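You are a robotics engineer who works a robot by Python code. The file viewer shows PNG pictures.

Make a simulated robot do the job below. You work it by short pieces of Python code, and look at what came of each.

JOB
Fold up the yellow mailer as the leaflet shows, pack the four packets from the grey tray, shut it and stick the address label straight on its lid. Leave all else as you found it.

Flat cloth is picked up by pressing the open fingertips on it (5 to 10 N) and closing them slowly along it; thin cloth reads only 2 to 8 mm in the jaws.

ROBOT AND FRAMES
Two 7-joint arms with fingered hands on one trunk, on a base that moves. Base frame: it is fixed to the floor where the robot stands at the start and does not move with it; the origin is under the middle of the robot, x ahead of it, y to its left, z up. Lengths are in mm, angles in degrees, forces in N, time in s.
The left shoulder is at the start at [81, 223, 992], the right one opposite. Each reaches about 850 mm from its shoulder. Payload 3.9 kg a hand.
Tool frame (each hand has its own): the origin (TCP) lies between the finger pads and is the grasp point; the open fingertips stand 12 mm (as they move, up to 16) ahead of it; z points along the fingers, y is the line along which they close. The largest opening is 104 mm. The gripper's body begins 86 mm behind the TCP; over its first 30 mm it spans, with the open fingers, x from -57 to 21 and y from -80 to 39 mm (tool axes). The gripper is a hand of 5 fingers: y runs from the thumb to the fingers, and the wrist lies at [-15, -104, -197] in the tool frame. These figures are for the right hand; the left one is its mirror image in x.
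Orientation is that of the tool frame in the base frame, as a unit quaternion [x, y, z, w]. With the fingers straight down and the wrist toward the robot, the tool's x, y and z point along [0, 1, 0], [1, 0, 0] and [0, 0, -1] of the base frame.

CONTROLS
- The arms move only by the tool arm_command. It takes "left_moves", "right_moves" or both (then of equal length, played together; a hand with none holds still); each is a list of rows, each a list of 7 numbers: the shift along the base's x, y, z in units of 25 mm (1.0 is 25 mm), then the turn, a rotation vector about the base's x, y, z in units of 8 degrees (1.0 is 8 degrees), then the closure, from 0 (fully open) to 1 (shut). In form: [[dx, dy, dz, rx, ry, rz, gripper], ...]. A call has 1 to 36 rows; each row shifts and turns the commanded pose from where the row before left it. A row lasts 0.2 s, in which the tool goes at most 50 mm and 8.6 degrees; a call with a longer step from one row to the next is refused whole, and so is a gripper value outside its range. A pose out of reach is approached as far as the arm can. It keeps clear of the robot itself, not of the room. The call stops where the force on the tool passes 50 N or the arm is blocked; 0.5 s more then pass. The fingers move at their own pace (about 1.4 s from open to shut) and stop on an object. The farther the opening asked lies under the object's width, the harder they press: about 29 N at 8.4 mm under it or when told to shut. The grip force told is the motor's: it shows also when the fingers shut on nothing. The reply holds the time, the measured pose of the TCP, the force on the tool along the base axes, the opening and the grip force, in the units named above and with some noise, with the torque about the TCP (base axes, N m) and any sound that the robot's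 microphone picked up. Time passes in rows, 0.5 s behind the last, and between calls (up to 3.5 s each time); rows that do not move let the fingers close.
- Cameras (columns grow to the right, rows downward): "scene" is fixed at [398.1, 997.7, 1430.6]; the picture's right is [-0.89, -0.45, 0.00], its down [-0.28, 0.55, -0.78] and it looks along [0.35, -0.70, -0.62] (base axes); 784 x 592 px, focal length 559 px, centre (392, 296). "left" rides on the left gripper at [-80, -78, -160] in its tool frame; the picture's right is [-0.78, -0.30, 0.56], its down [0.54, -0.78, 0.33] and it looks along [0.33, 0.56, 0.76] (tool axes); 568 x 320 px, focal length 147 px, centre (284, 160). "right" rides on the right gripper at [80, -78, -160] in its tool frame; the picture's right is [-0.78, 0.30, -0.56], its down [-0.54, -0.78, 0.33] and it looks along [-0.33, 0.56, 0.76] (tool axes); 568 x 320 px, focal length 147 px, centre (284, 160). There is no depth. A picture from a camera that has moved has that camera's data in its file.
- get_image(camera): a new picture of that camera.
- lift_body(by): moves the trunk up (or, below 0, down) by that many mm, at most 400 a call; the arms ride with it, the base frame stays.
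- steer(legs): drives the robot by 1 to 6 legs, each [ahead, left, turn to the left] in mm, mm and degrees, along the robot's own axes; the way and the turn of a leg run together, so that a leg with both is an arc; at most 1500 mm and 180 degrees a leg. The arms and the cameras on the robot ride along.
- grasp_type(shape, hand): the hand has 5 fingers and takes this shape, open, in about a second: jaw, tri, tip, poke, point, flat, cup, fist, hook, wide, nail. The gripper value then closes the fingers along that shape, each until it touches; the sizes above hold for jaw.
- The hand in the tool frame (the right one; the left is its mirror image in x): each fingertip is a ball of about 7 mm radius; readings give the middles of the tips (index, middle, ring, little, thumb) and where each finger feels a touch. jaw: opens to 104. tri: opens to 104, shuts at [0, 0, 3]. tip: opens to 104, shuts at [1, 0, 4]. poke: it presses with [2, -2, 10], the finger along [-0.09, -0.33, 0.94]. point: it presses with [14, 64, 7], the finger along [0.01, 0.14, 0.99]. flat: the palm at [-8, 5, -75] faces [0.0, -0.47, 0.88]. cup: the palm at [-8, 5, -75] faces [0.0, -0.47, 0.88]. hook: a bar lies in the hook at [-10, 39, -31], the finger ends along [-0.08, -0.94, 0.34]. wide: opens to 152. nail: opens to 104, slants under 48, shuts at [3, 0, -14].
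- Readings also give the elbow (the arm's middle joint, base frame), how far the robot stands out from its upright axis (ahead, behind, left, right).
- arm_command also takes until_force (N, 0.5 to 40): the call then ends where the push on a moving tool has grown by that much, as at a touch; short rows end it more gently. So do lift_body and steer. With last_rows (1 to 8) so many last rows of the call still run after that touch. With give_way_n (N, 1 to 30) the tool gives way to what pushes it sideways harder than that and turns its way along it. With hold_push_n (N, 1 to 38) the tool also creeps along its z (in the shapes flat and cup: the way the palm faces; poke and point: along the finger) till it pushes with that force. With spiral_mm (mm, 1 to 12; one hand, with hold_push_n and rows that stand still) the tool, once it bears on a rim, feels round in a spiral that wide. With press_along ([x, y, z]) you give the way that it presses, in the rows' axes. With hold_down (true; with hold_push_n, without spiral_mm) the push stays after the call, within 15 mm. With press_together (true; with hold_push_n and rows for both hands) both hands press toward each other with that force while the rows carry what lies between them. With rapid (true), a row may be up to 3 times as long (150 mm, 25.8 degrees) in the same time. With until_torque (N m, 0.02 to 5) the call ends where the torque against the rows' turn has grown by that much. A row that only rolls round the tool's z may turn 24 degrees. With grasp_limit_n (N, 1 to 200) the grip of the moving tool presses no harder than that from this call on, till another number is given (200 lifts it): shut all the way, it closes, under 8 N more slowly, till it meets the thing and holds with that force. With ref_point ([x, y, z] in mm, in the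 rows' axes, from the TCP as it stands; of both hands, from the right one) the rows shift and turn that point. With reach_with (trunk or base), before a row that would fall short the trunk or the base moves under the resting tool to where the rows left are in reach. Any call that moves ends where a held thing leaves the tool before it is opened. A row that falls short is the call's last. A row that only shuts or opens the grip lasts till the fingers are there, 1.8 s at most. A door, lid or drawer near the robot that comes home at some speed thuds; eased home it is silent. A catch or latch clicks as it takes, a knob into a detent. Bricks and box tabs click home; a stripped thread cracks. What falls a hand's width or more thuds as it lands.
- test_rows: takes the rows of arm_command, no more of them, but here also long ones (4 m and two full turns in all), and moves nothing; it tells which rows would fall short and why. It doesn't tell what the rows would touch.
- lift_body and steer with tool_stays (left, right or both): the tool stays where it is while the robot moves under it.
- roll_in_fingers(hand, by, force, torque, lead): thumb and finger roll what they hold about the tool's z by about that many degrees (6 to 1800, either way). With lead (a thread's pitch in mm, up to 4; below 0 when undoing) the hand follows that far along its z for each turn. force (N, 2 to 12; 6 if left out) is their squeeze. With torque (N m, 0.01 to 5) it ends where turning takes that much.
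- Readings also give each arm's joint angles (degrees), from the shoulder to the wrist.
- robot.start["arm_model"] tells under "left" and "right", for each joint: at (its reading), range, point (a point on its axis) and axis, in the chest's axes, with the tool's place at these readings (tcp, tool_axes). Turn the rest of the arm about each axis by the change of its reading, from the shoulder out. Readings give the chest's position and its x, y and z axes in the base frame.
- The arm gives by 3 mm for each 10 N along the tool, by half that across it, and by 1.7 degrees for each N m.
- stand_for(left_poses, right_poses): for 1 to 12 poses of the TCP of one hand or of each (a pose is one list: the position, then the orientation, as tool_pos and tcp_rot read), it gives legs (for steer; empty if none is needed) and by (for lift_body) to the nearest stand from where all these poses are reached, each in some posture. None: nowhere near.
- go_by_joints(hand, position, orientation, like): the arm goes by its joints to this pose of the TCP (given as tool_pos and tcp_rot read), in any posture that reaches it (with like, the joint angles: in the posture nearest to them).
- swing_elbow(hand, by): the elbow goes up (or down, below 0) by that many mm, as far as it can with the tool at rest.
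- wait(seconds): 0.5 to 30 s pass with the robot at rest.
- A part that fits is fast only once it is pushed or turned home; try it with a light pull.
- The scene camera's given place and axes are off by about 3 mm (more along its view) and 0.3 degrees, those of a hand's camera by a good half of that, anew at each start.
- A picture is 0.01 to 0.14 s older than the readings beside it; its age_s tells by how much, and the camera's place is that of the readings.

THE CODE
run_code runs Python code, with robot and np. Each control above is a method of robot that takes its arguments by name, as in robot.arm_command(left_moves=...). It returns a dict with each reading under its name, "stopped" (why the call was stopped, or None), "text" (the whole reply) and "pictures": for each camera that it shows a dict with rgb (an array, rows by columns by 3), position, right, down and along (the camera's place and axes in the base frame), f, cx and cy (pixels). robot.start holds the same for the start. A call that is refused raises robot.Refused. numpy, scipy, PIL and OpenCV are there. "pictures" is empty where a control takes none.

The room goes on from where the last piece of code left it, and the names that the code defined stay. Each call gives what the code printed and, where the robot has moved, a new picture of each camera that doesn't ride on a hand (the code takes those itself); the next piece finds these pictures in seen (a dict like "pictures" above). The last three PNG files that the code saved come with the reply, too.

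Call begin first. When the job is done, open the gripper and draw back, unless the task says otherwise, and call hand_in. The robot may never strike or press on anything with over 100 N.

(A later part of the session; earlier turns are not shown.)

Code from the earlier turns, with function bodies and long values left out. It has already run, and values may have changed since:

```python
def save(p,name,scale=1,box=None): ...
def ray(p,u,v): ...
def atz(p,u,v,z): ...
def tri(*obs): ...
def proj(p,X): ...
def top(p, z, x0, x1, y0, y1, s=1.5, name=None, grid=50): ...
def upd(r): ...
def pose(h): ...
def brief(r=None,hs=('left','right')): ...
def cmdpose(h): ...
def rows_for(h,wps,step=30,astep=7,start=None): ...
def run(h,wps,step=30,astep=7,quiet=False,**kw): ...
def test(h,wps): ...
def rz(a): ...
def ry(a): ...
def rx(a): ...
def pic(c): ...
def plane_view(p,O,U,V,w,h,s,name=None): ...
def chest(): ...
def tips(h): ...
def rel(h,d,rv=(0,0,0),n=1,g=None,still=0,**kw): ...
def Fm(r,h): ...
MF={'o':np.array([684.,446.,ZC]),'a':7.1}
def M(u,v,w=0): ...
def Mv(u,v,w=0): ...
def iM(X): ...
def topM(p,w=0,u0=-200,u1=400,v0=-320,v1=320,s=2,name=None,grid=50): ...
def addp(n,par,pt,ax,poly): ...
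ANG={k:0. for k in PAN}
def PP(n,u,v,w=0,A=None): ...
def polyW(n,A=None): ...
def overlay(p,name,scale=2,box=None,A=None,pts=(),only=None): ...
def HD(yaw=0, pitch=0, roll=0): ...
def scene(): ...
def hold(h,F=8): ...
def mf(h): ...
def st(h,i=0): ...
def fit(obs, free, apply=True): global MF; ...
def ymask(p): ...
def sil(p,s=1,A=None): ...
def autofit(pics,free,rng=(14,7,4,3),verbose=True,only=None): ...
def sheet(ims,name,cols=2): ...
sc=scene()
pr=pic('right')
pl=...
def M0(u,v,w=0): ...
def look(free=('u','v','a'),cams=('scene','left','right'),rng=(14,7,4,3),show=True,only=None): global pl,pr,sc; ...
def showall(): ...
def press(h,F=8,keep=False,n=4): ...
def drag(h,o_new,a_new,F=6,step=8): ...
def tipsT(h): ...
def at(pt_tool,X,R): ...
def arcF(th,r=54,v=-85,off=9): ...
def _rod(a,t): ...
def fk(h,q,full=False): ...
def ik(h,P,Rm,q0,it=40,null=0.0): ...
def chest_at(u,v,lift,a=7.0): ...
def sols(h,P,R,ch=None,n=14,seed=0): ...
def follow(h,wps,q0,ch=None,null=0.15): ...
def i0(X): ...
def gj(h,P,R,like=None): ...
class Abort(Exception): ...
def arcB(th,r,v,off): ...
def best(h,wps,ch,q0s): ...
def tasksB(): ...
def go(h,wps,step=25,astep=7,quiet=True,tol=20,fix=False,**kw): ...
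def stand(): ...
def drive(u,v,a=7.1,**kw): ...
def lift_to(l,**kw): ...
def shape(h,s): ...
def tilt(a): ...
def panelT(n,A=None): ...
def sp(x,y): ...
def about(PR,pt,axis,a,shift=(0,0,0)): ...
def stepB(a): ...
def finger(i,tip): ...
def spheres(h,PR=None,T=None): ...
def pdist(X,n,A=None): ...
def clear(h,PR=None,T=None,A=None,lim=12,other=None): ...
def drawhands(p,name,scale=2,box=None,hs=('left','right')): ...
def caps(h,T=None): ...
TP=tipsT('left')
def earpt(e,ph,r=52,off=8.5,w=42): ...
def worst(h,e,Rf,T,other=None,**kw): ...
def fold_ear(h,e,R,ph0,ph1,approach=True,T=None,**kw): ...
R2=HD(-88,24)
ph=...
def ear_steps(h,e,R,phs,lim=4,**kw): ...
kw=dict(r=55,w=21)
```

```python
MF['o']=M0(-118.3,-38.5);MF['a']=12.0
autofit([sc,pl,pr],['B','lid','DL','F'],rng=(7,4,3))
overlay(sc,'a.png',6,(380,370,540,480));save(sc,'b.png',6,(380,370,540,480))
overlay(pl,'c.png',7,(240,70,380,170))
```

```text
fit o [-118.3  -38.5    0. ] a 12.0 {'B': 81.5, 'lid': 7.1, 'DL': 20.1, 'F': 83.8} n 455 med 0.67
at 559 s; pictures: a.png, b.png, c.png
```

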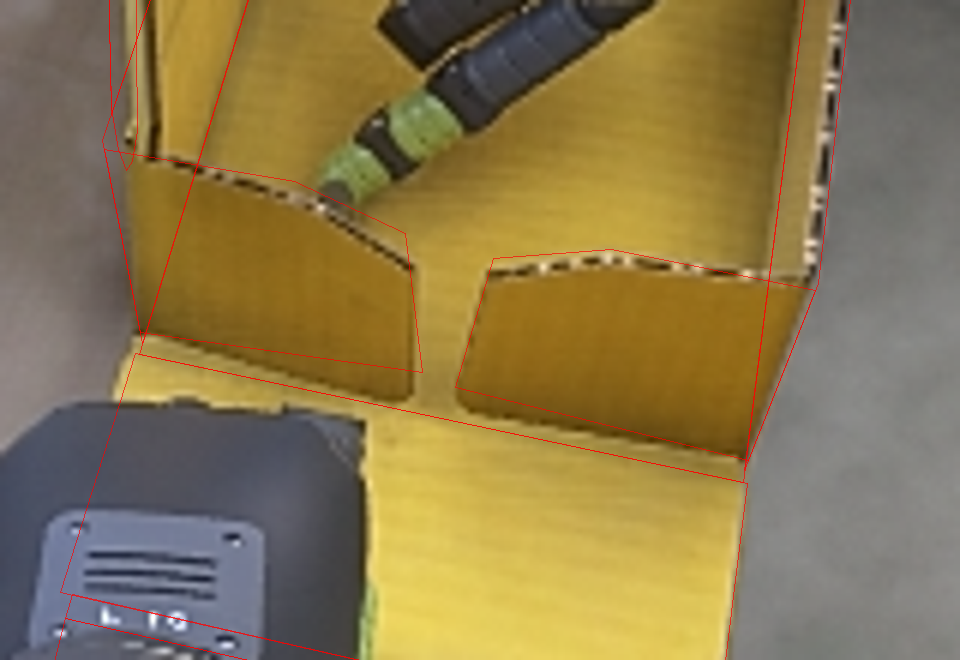

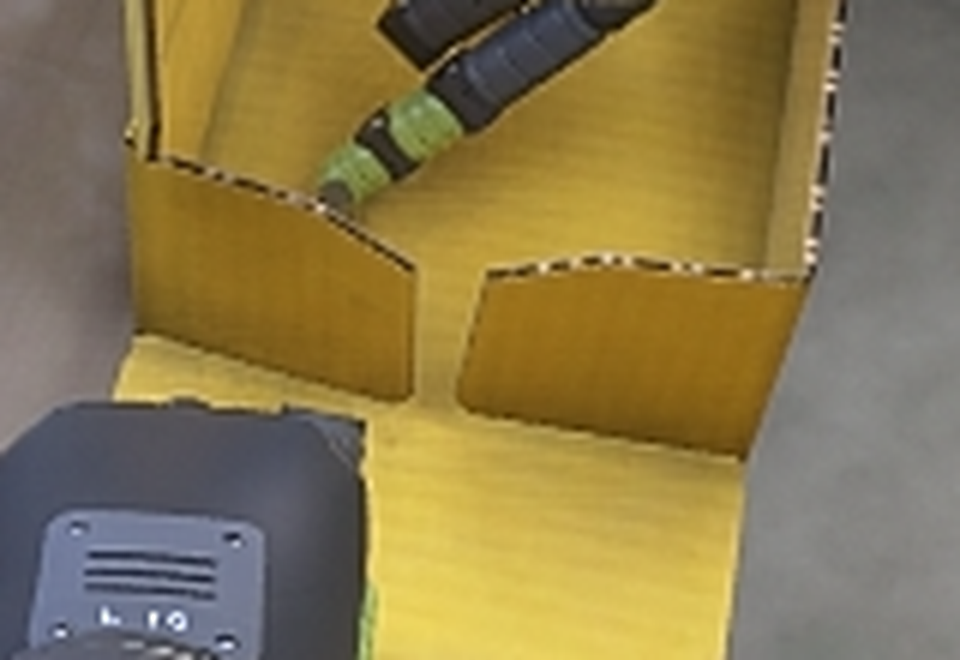

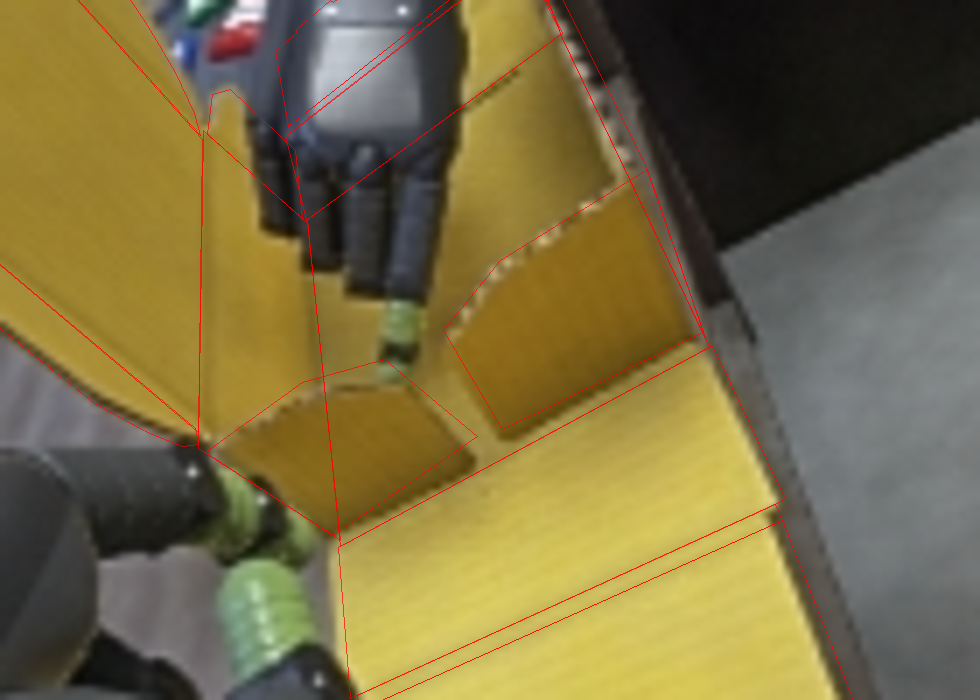

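```python
def zz(x,y,s,o): return (x/s+o[0],y/s+o[1])
A_=lambda x,y:zz(x,y,6,(380,370));B_=lambda x,y:zz(x,y,7,(240,70))
obs=[(sc,'eBL',143,114,*A_(128,148)),(sc,'eBL',127,185,*A_(413,268)),(sc,'eBL',78,185,*A_(412,402)),(sc,'eBL',78,114,*A_(137,333)),
(sc,'eFL',-127,185,*A_(488,275)),(sc,'eFL',-78,185,*A_(457,410)),(sc,'eFL',-78,114,*A_(745,460)),(sc,'eFL',-143,114,*A_(812,277)),
(pl,'eBL',127,185,*B_(402,384)),(pl,'eBL',78,185,*B_(479,464)),(pl,'eBL',78,114,*B_(340,540)),(pl,'eFL',-127,185,*B_(448,330)),(pl,'eFL',-78,185,*B_(503,442)),(pl,'eFL',-78,114,*B_(702,338)),(pl,'eFL',-143,114,*B_(625,178))]
fit(obs,['u','v','B','F','eBL','eFL'])
autofit([sc,pl,pr],['lid','DL','T','DR'],rng=(7,4,3));print(i0(MF['o']))
overlay(sc,'a.png',2.4,(90,130,590,570))
```

```text
fit {'u': 0.8, 'v': -0.7, 'B': 85.8, 'F': 84.2, 'eBL': 82.5, 'eFL': 83.2} res [-0.9  0.2 -0.1  0.3  0.4  0.7  0.3 -0.5 -0.3  0.3 -1.2 -0.8  0.1 -0.4 -0.3  1.7  0.1 -1.1  1.  -0.9 -1.2 -0.7 -0.5  1.9  0.2 -0.1 -0.3 -0.8  2.5
 -1. ]
fit o [-117.4  -39.1    0. ] a 12.0 {'lid': 1.3, 'DL': 18.2, 'T': 13.4, 'DR': 3.9} n 433 med 1.18
[-117.4  -39.1    0. ]
at 559 s; pictures: a.png
```

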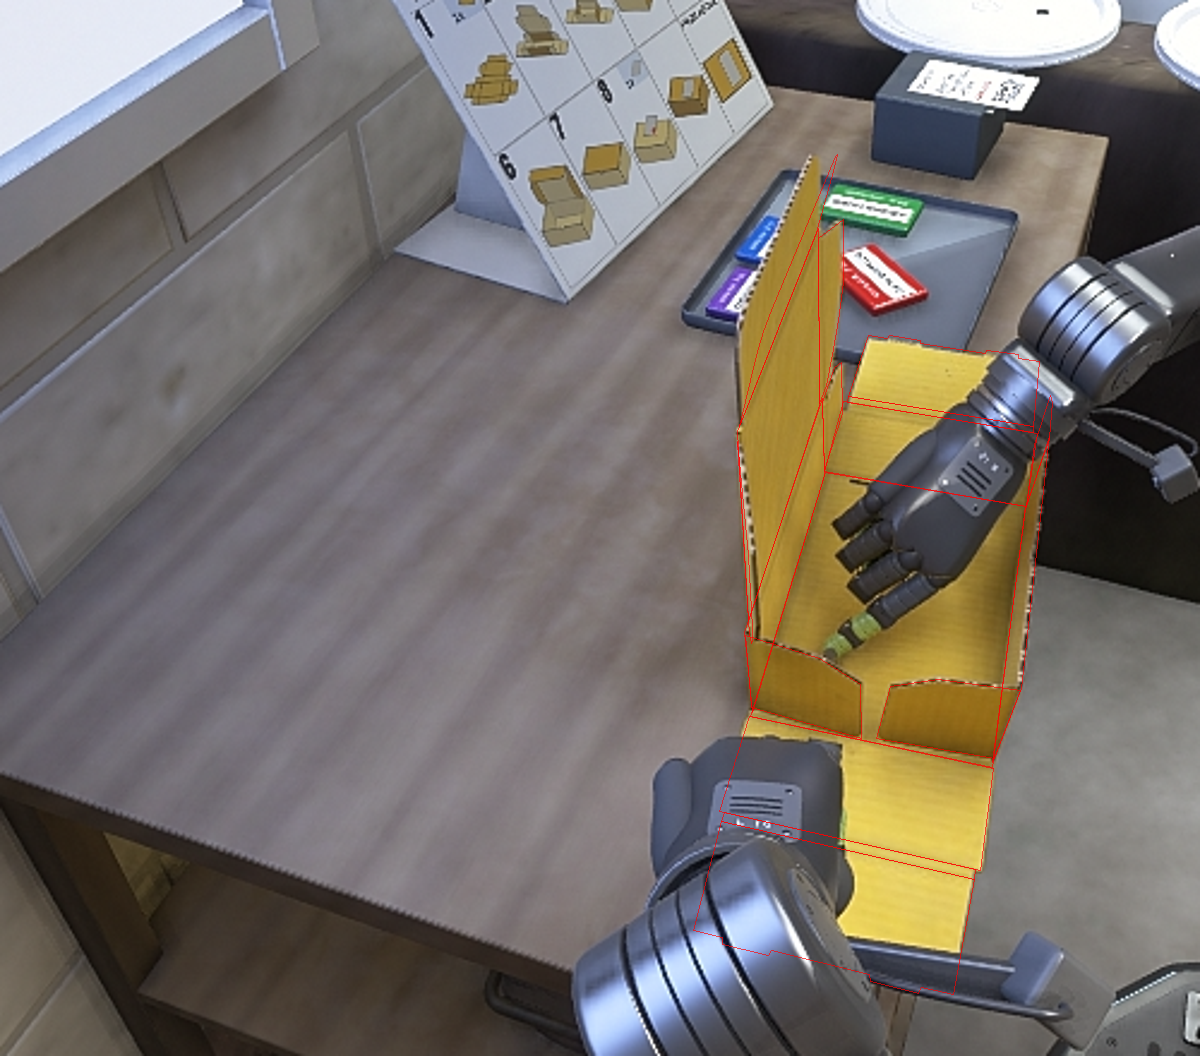

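```python
ANG.update(T=0,lid=4,DR=0)
go('left',[(M(-20,330,170),HD(-60,10))])
p_,R_=pose('right');go('right',[(p_+R_.apply([0,0,-40]),R_),(M(-40,-40,130),HD(70,0,-20)),(M(-75,-30,150),HD(10))],step=15)
drive(-625,20);lift_to(130)
shape('right','jaw')
go('right',[(M(-78,-20,120),HD(0),0.55)],fix=True)
look(('u','v','a','B','lid','F','SR'))
```

```text
Traceback (most recent call last):
  File "code65", line 4, in <module>
    p_,R_=pose('right');go('right',[(p_+R_.apply([0,0,-40]),R_),(M(-40,-40,130),HD(70,0,-20)),(M(-75,-30,150),HD(10))],step=15)
                        ~~^^^^^^^^^^^^^^^^^^^^^^^^^^^^^^^^^^^^^^^^^^^^^^^^^^^^^^^^^^^^^^^^^^^^^^^^^^^^^^^^^^^^^^^^^^^^^^^^^^^^^
  File "code42", line 4, in go
    if not t.startswith('every row'): raise Abort(t)
                                      ^^^^^^^^^^^^^^
Abort: right hand would fall short: row 3 (row 3: joint 4 at its end (1 is at the shoulder); short by 28.0 mm and 39.0 degrees; the last pose is in reach with the trunk moved by 100.0 mm; with reach_with the robot looks for a place from which the rows are in reach)
right fingertips at the last pose, as now bent (base frame): [[564.0, 372.0, 902.0], [508.0, 339.0, 949.0], [510.0, 322.0, 957.0], [514.0, 312.0, 963.0], [454.0, 325.0, 901.0]]
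at 563 s; pictures: scene
```

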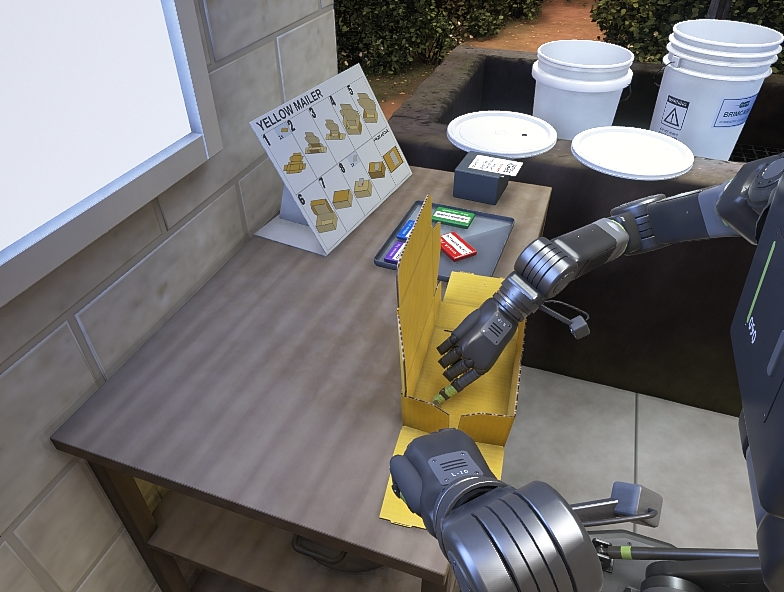

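```python
p_,R_=pose('right');go('right',[(p_+Mv(-5,0,40),R_),(M(-10,-20,115),R_)],step=15)
drive(-625,20);lift_to(150)
go('right',[(M(-78,-30,150),HD(10))])
shape('right','jaw')
go('right',[(M(-78,-20,120),HD(0),0.55)],fix=True)
look(('u','v','a','B','lid','F','SR'))
```

```text
stand (array([-628.2,   18.9]), 6.8, [-216.0, 176.0]) None
lift [-275.0, 117.0] None
fit o [-121.8  -32.8    0. ] a 10.9 {'B': 82.2, 'lid': 5.4, 'F': 86.3, 'SR': 9.8} n 521 med 0.67
at 576 s; pictures: scene, a.png, b.png, c.png
```

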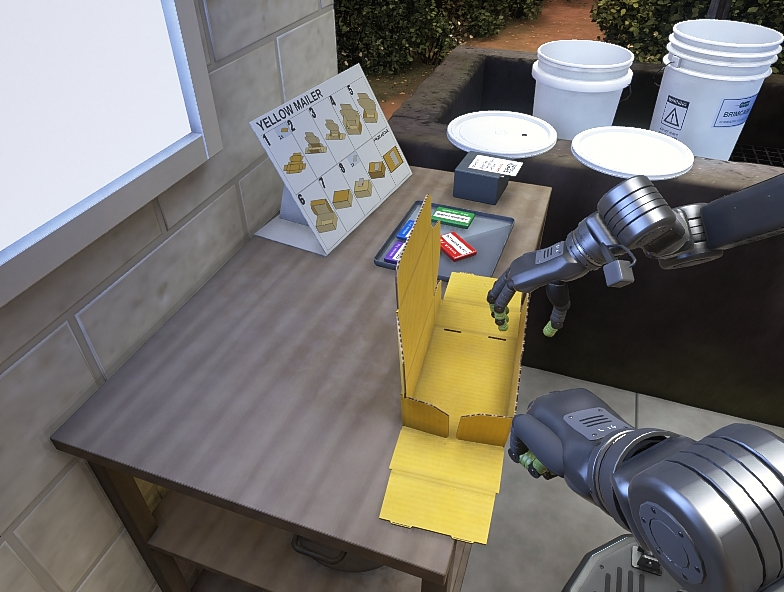

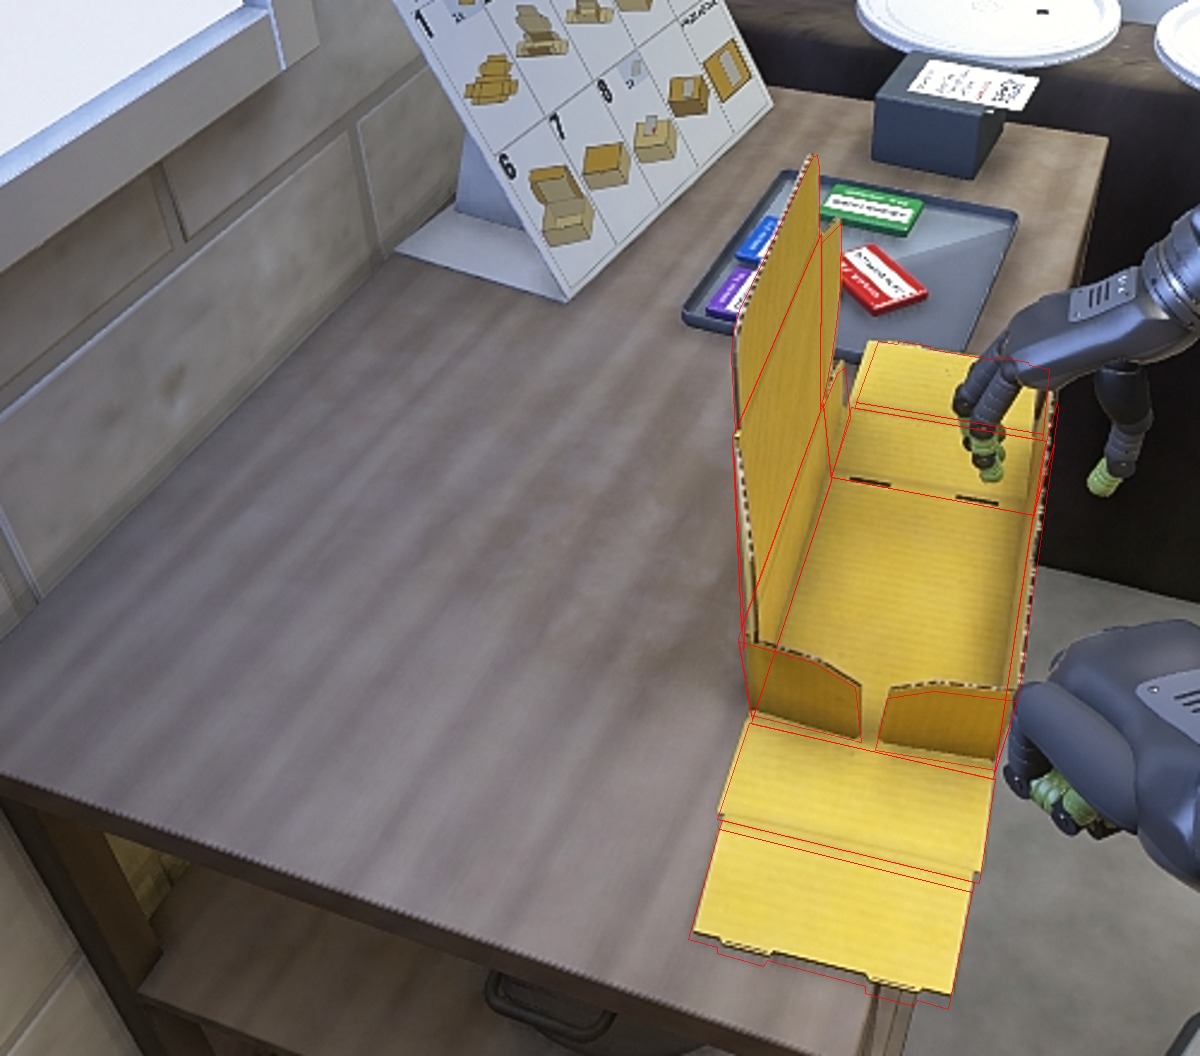

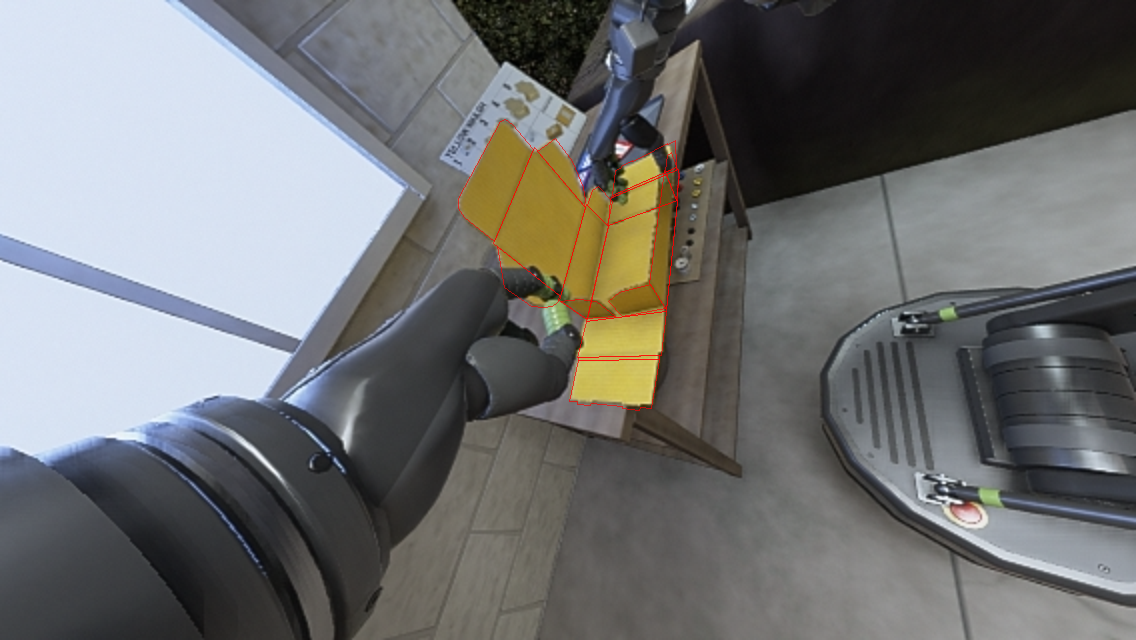

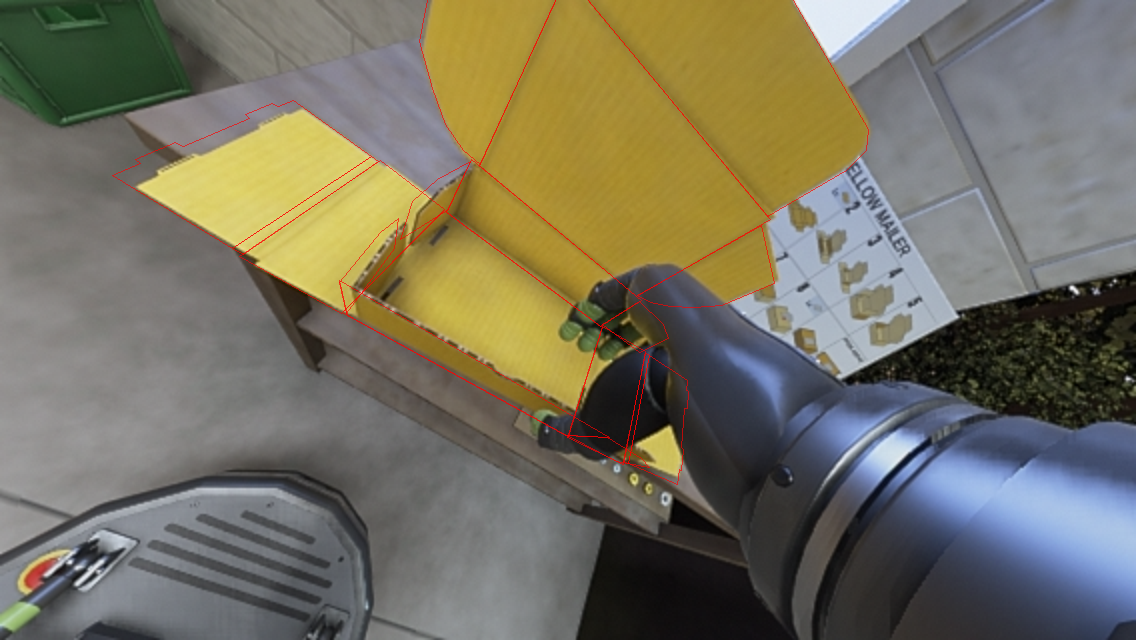

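```python
ANG['SL']=0
for P_ in([sc],[pl],[pr],[sc,pl,pr]):
    autofit(P_,['u','v','a'],only=['SL','PL','IL','F','base'],rng=(7,4,3))
sv=dict(MF)
for P_ in([sc],[pl],[pr]):
    autofit(P_,['v','w','lid','DL'],only=['lid','T','DL','DR'],rng=(7,4,3));MF.update(sv)
overlay(pr,'c.png');overlay(sc,'a.png',2.4,(90,130,590,570))
```

```text
fit o [-121.7  -39.4    0. ] a 10.9 {} n 77 med 0.48
fit o [-135.8  -35.1    0. ] a 8.3 {} n 79 med 0.64
fit o [-133.6  -38.3    0. ] a 7.5 {} n 44 med 1.00
fit o [-121.7  -38.8    0. ] a 10.8 {} n 201 med 0.74
fit o [-122.2  -31.5    4.3] a 10.8 {'lid': 5.7, 'DL': 17.2} n 105 med 0.38
fit o [-122.4  -28.3    0.4] a 10.8 {'lid': 5.2, 'DL': 25.8} n 68 med 0.38
fit o [-122.   -34.1    1.4] a 10.8 {'lid': 3.7, 'DL': 32.3} n 42 med 0.29
at 576 s; pictures: c.png, a.png
```

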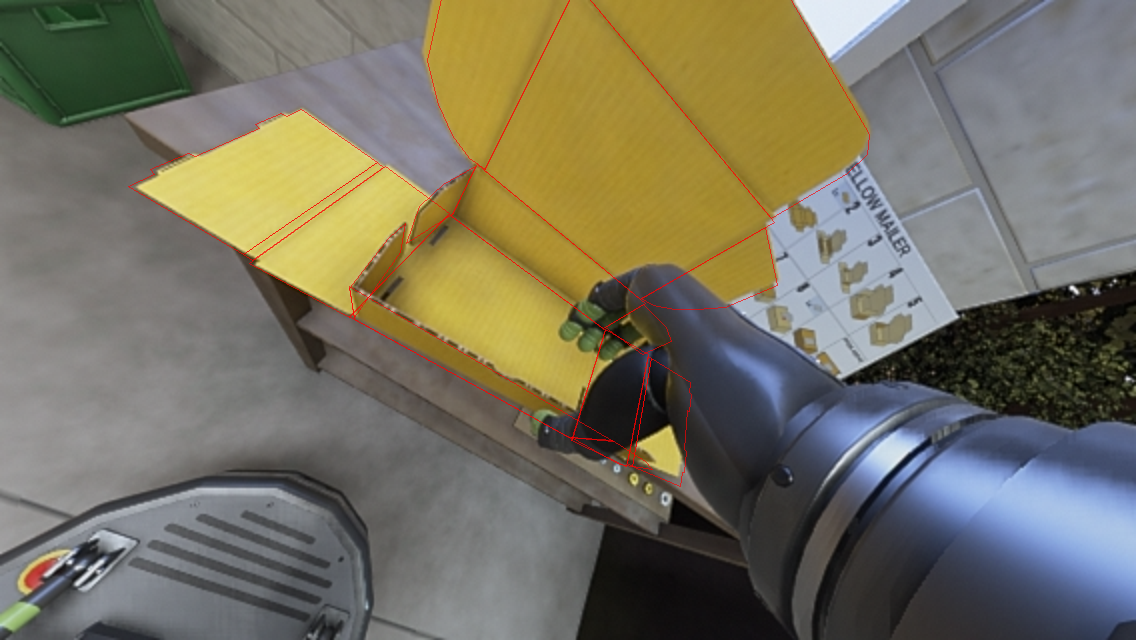

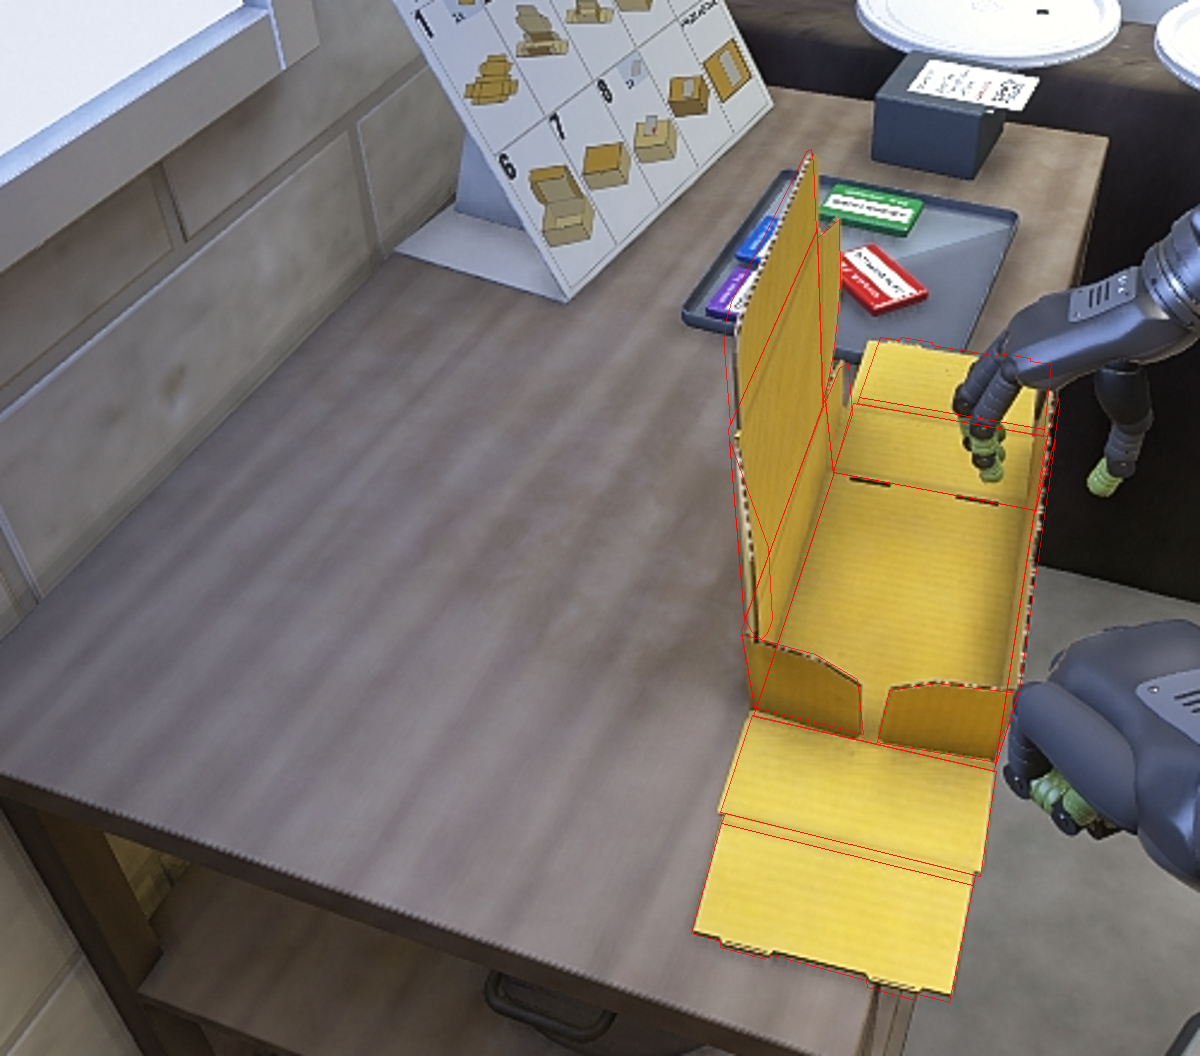

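```python
MF['o']=M0(-120,-37);MF['a']=11.4;ANG.update(DL=20,B=85,lid=4,F=85)
def carry(h,o_new,a_new,up=2):
    p,R=pose(h);da=a_new-MF['a'];p2=o_new+rz(da).apply(p-MF['o']);R2=rz(da)*R
    go(h,[(p+[0,0,up],R),(p2+[0,0,up],R2),(p2,R2)],step=8,astep=2);MF['o']=np.array(o_new,float);MF['a']=a_new
go('right',[(M(-78,-15,45),HD(0),0.55)],fix=True)
r=rel('right',[0,0,0],g=1.0,grasp_limit_n=15);r=rel('right',[0,0,0],still=2);st('right')
carry('right',M0(-118,25),7.1,up=1);st('right')
r=rel('right',[0,0,0],g=0.55,grasp_limit_n=200)
go('right',[(M(-78,-15,125),HD(0))])
ANG['SR']=0
FLAT=['SL','PL','IL','SR','PR','IR','F','base']
look(('u','v','a'),only=FLAT,rng=(10,6,3),show=False);autofit([sc,pl,pr],['B','lid','F','SR'],rng=(7,4,3));showall()
```

```text
right tip [-70.8 -11.5  43. ] tcp [-78.  -15.5  46.3] F [-0.1  0.1 -0.1] touch [[6.6, 1.9, 3.5], [-9.7, 0.3, 4.0], [-27.2, -1.8, 1.1], None, [-0.3, -1.5, 1.5]] stop  {}
right tip [-70.   -7.7  43.6] tcp [-76.3 -13.9  46.4] F [-0.1 -0.8  1.1] touch [[7.5, 3.2, 3.8], [-8.4, -0.1, 4.2], [-25.7, -3.9, 0.2], None, [-0.2, -1.4, 2.4]] stop  {}
fit o [-121.4   17.4    0. ] a 0.7 {} n 151 med 1.44
fit o [-121.4   17.4    0. ] a 0.7 {'B': 76.3, 'lid': 12.7, 'F': 83.9, 'SR': 5.3} n 296 med 1.23
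at 585 s; pictures: scene, a.png, b.png, c.png
```

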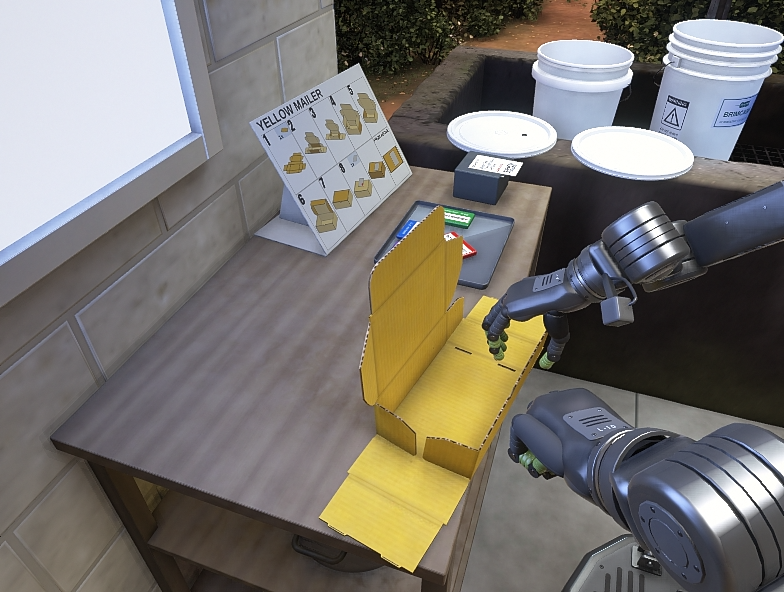

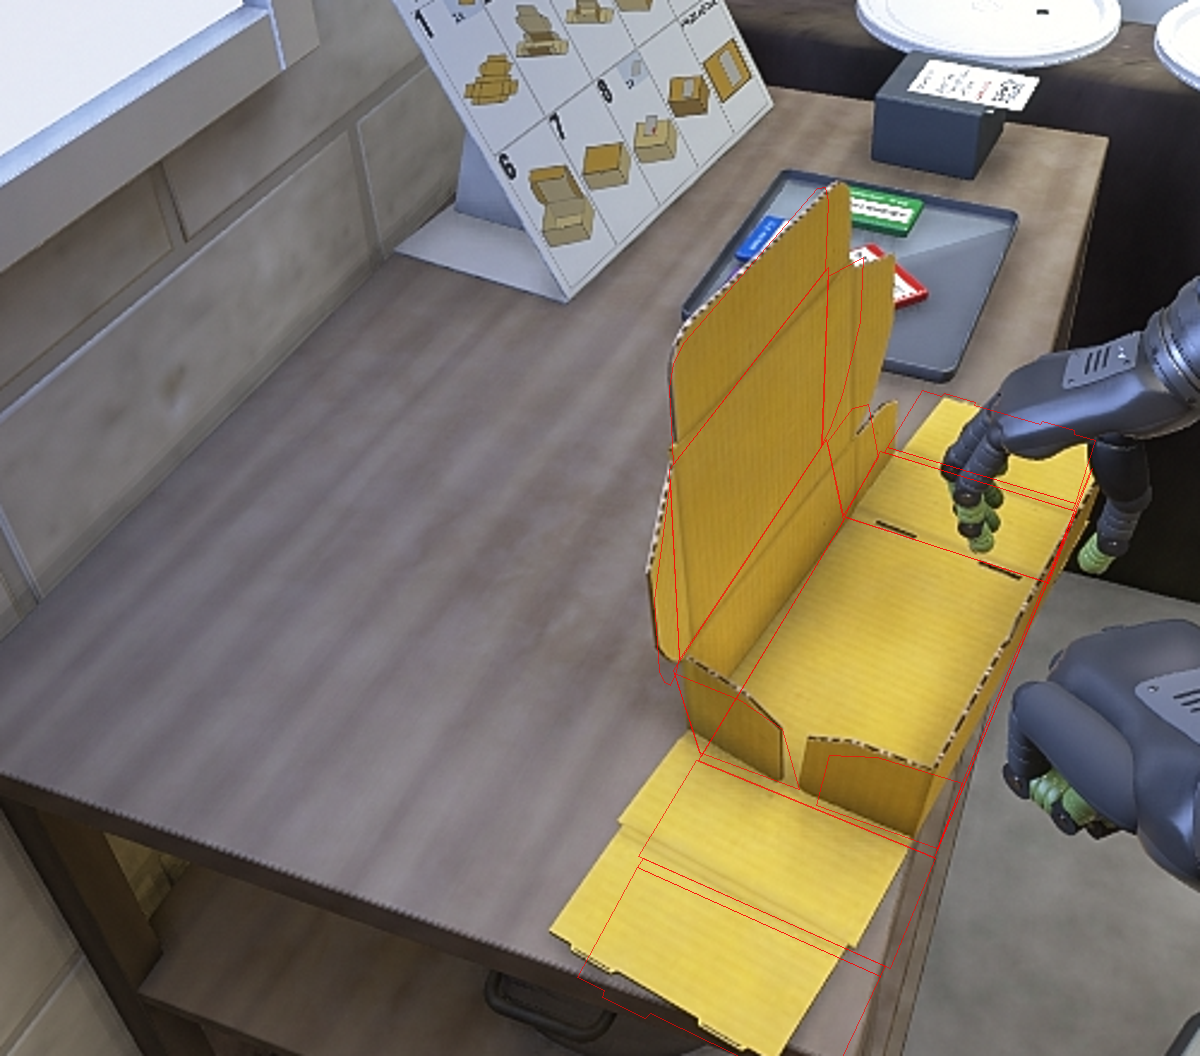

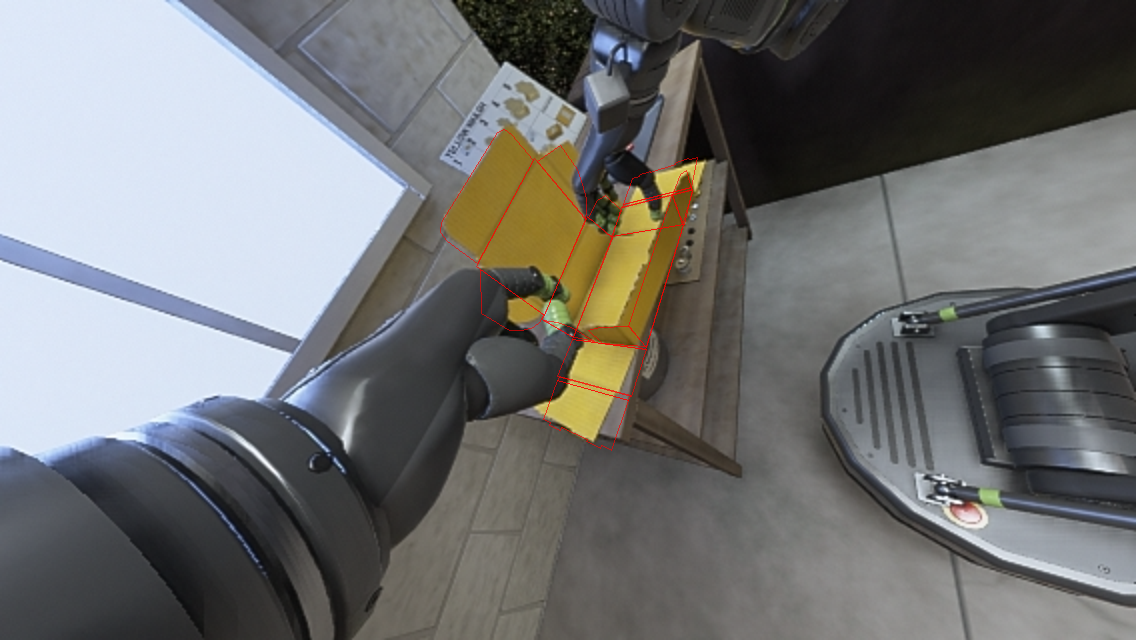

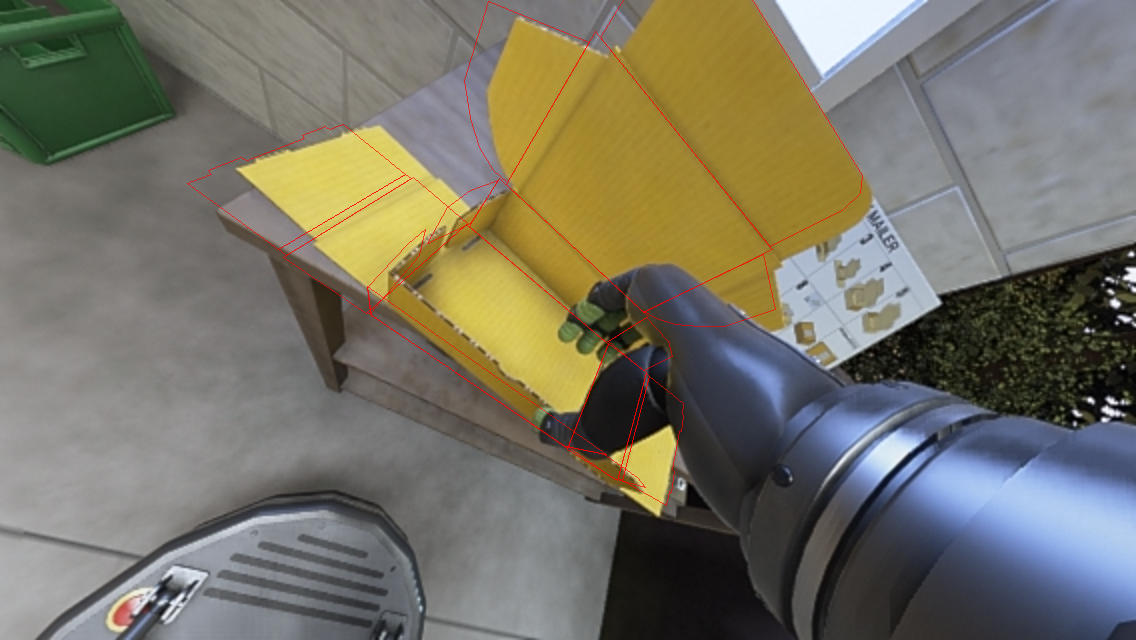

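```python
from scipy.optimize import minimize
def coarse(pics,free,step=None,wout=0.35):
    Ys=[(ymask(p)>0.5) for p in pics];o0=MF['o'].copy();a0=MF['a'];A0=dict(ANG)
    def cost(x):
        d=dict(zip(free,x));MF['o']=o0+rz(a0).apply([d.get('u',0),d.get('v',0),d.get('w',0)]);MF['a']=a0+d.get('a',0)
        for k in d:
            if k in ANG: ANG[k]=A0[k]+d[k]
        c=0
        for p,Y in zip(pics,Ys):
            S_=sil(p)>0;c+=((Y&~S_).sum()+wout*(S_&~Y).sum())/Y.sum()
        return c
    n=len(free);x=np.zeros(n)
    for sc_ in(1,0.4):
        sim=np.vstack([x,x+np.diag([sc_*(12 if k in'uvw' else 6 if k=='a' else 10) for k in free])])
        x=minimize(cost,x,method='Nelder-Mead',options=dict(initial_simplex=sim,xatol=.3,fatol=1e-4,maxfev=60*n)).x
    c=cost(x);print('coarse',i0(MF['o']),'a %.1f'%MF['a'],{k:round(float(ANG[k]),1) for k in free if k in ANG},'c %.3f'%c)
ANG.update(B=86,lid=4,F=86,SR=0)
coarse([sc,pr,pl],['u','v','a']);autofit([sc,pl,pr],['u','v','a'],only=FLAT,rng=(5,3));autofit([sc,pl,pr],['B','lid','F','SR','DL'],rng=(7,4,3));showall()
```

```text
coarse [-116.4   15.3    0. ] a -4.2 {} c 1.186
fit o [-118.8   10.9    0. ] a -4.4 {} n 258 med 0.84
fit o [-118.8   10.9    0. ] a -4.4 {'B': 80.6, 'lid': 8.1, 'F': 79.4, 'SR': 3.2, 'DL': 21.9} n 528 med 0.76
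at 585 s; pictures: a.png, b.png, c.png
```

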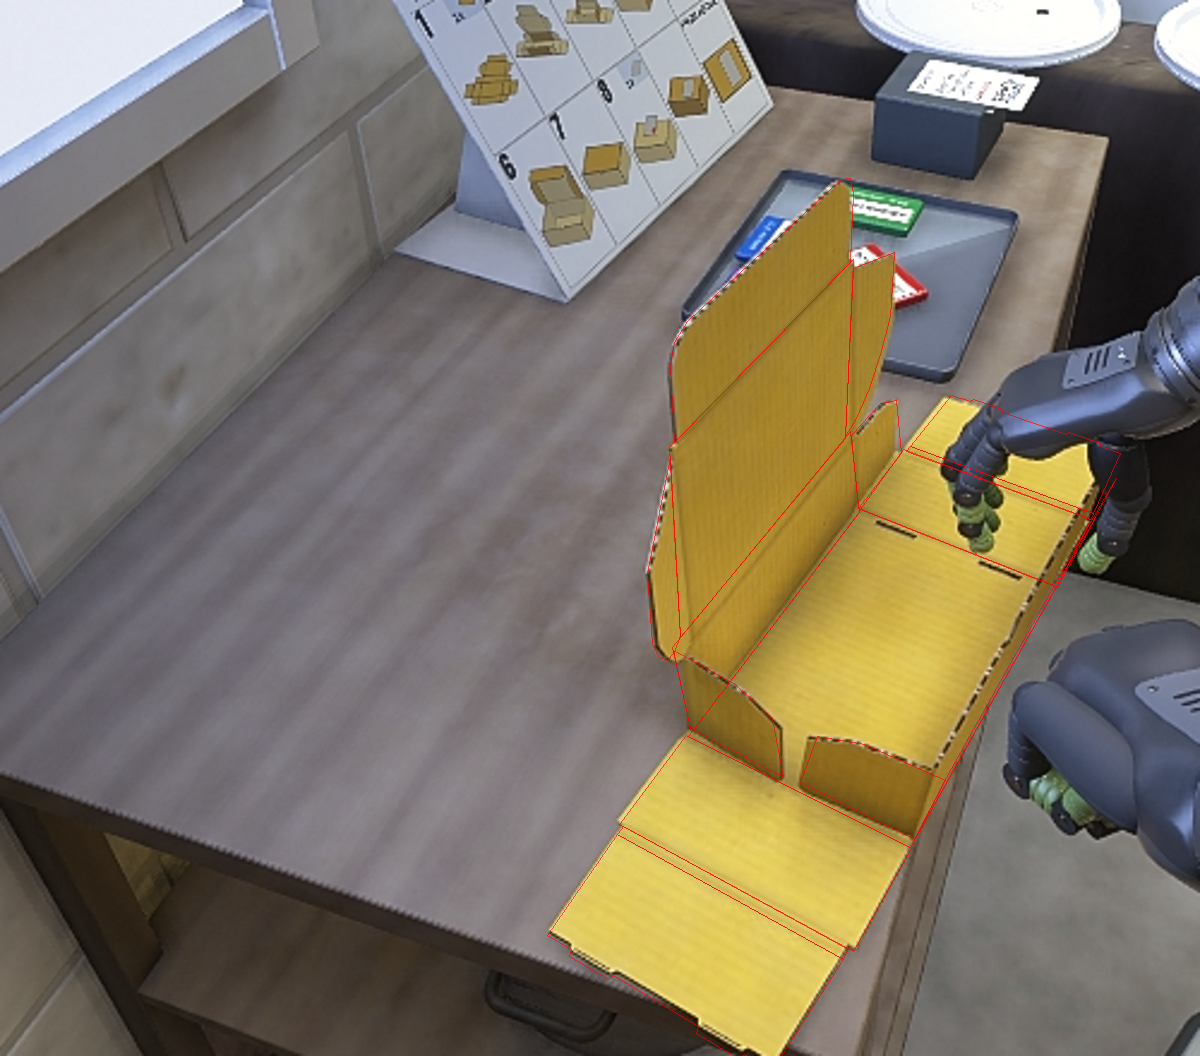

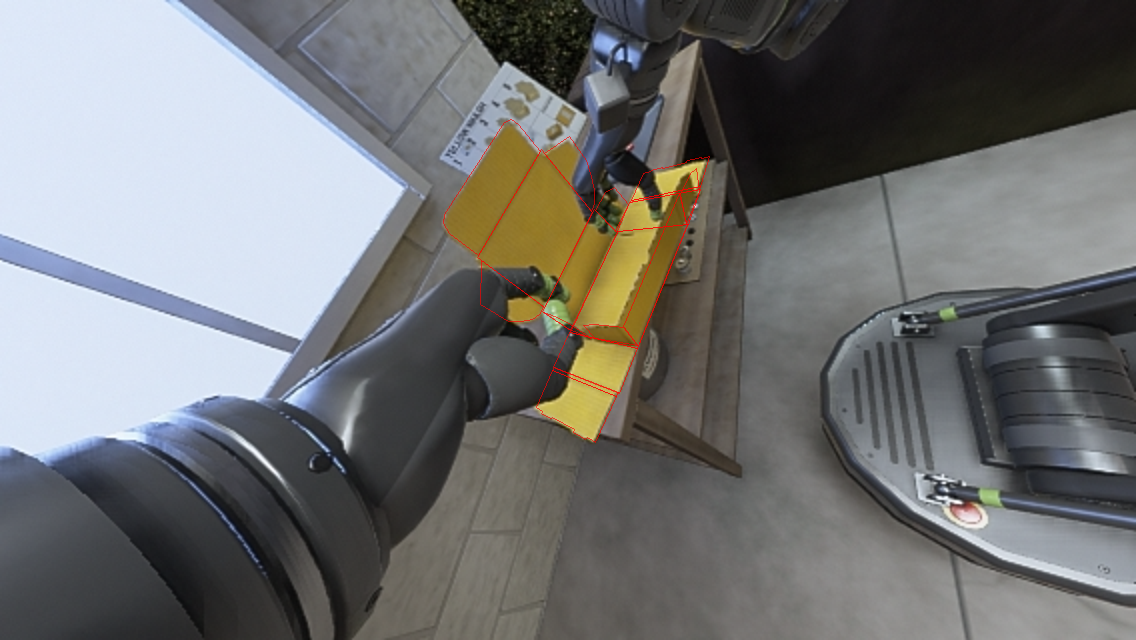

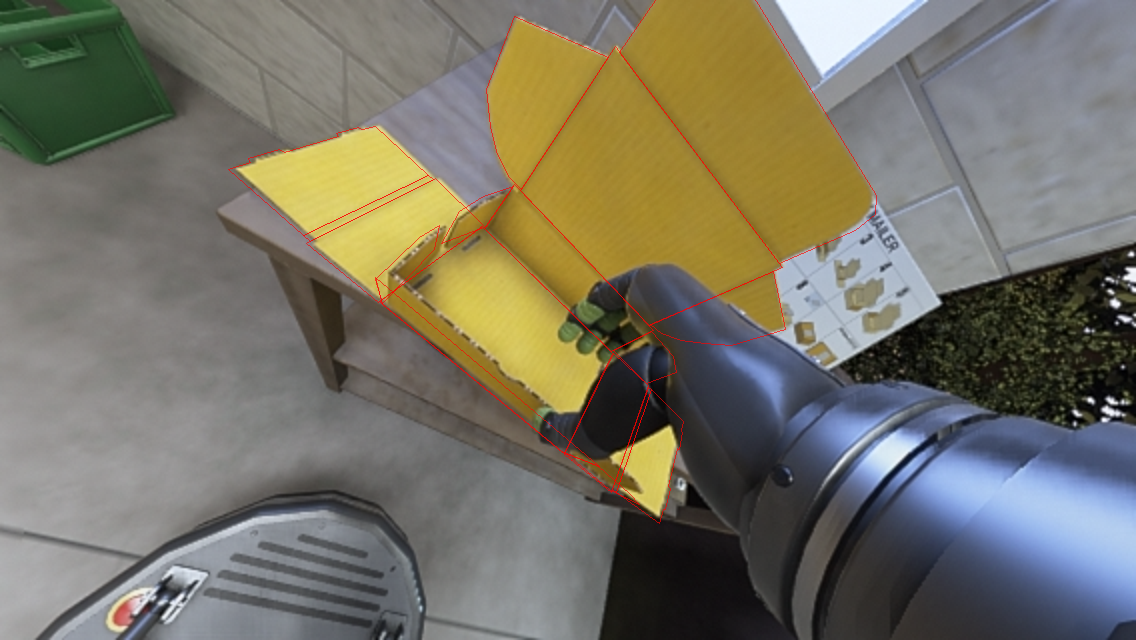

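```python
ANG.update(B=85,lid=4,F=86,SR=0)
go('right',[(M(-70,-170,150),HD(40,10)),(M(-40,-300,150),HD(70,20))])
shape('right','point');TR=tipsT('right')
shape('left','tip')
Rh=HD(-90,0,12)
print(clear('left',(M(3,10,8),Rh)),clear('left',(M(-5,10,110),Rh)))
go('left',[(M(-20,120,150),HD(-80,0,12)),(M(-5,10,120),Rh),(M(3,10,25),Rh)],fix=True)
press('left',18,keep=True,n=6)
oth=spheres('left')
print(worst('right','eFR',lambda ph:HD(70,24),TR,oth,r=58,w=20));print(worst('right','eBR',lambda ph:HD(88,24),TR,oth,r=58,w=20))
look(('u','v','a'),only=FLAT,rng=(6,3))
```

```text
{'base:t4': -3, 'base:t0': -3, 'table:t4': -2, 'table:t0': -2} {}
left tip [  2.3 -49.4   6.5] tcp [2.5 9.9 8. ] F [-1.7  1.1 14.4] touch [[-2.4, 64.2, 6.9], None, None, None, [0.2, -59.5, 6.5]] stop  {}
{'eFR:f0': (-3, 0), 'IR:thumb': (8, 45), 'PR:thumb': (8, 70), 'SR:thumb': (8, 95)}
{'eBR:f0': (-4, 0), 'table:thumb': (10, -12), 'IR:thumb': (8, 20), 'PR:thumb': (9, 70), 'SR:thumb': (8, 95)}
fit o [-116.6    9.7    0. ] a -4.3 {} n 225 med 0.59
at 601 s; pictures: scene, a.png, b.png, c.png
```

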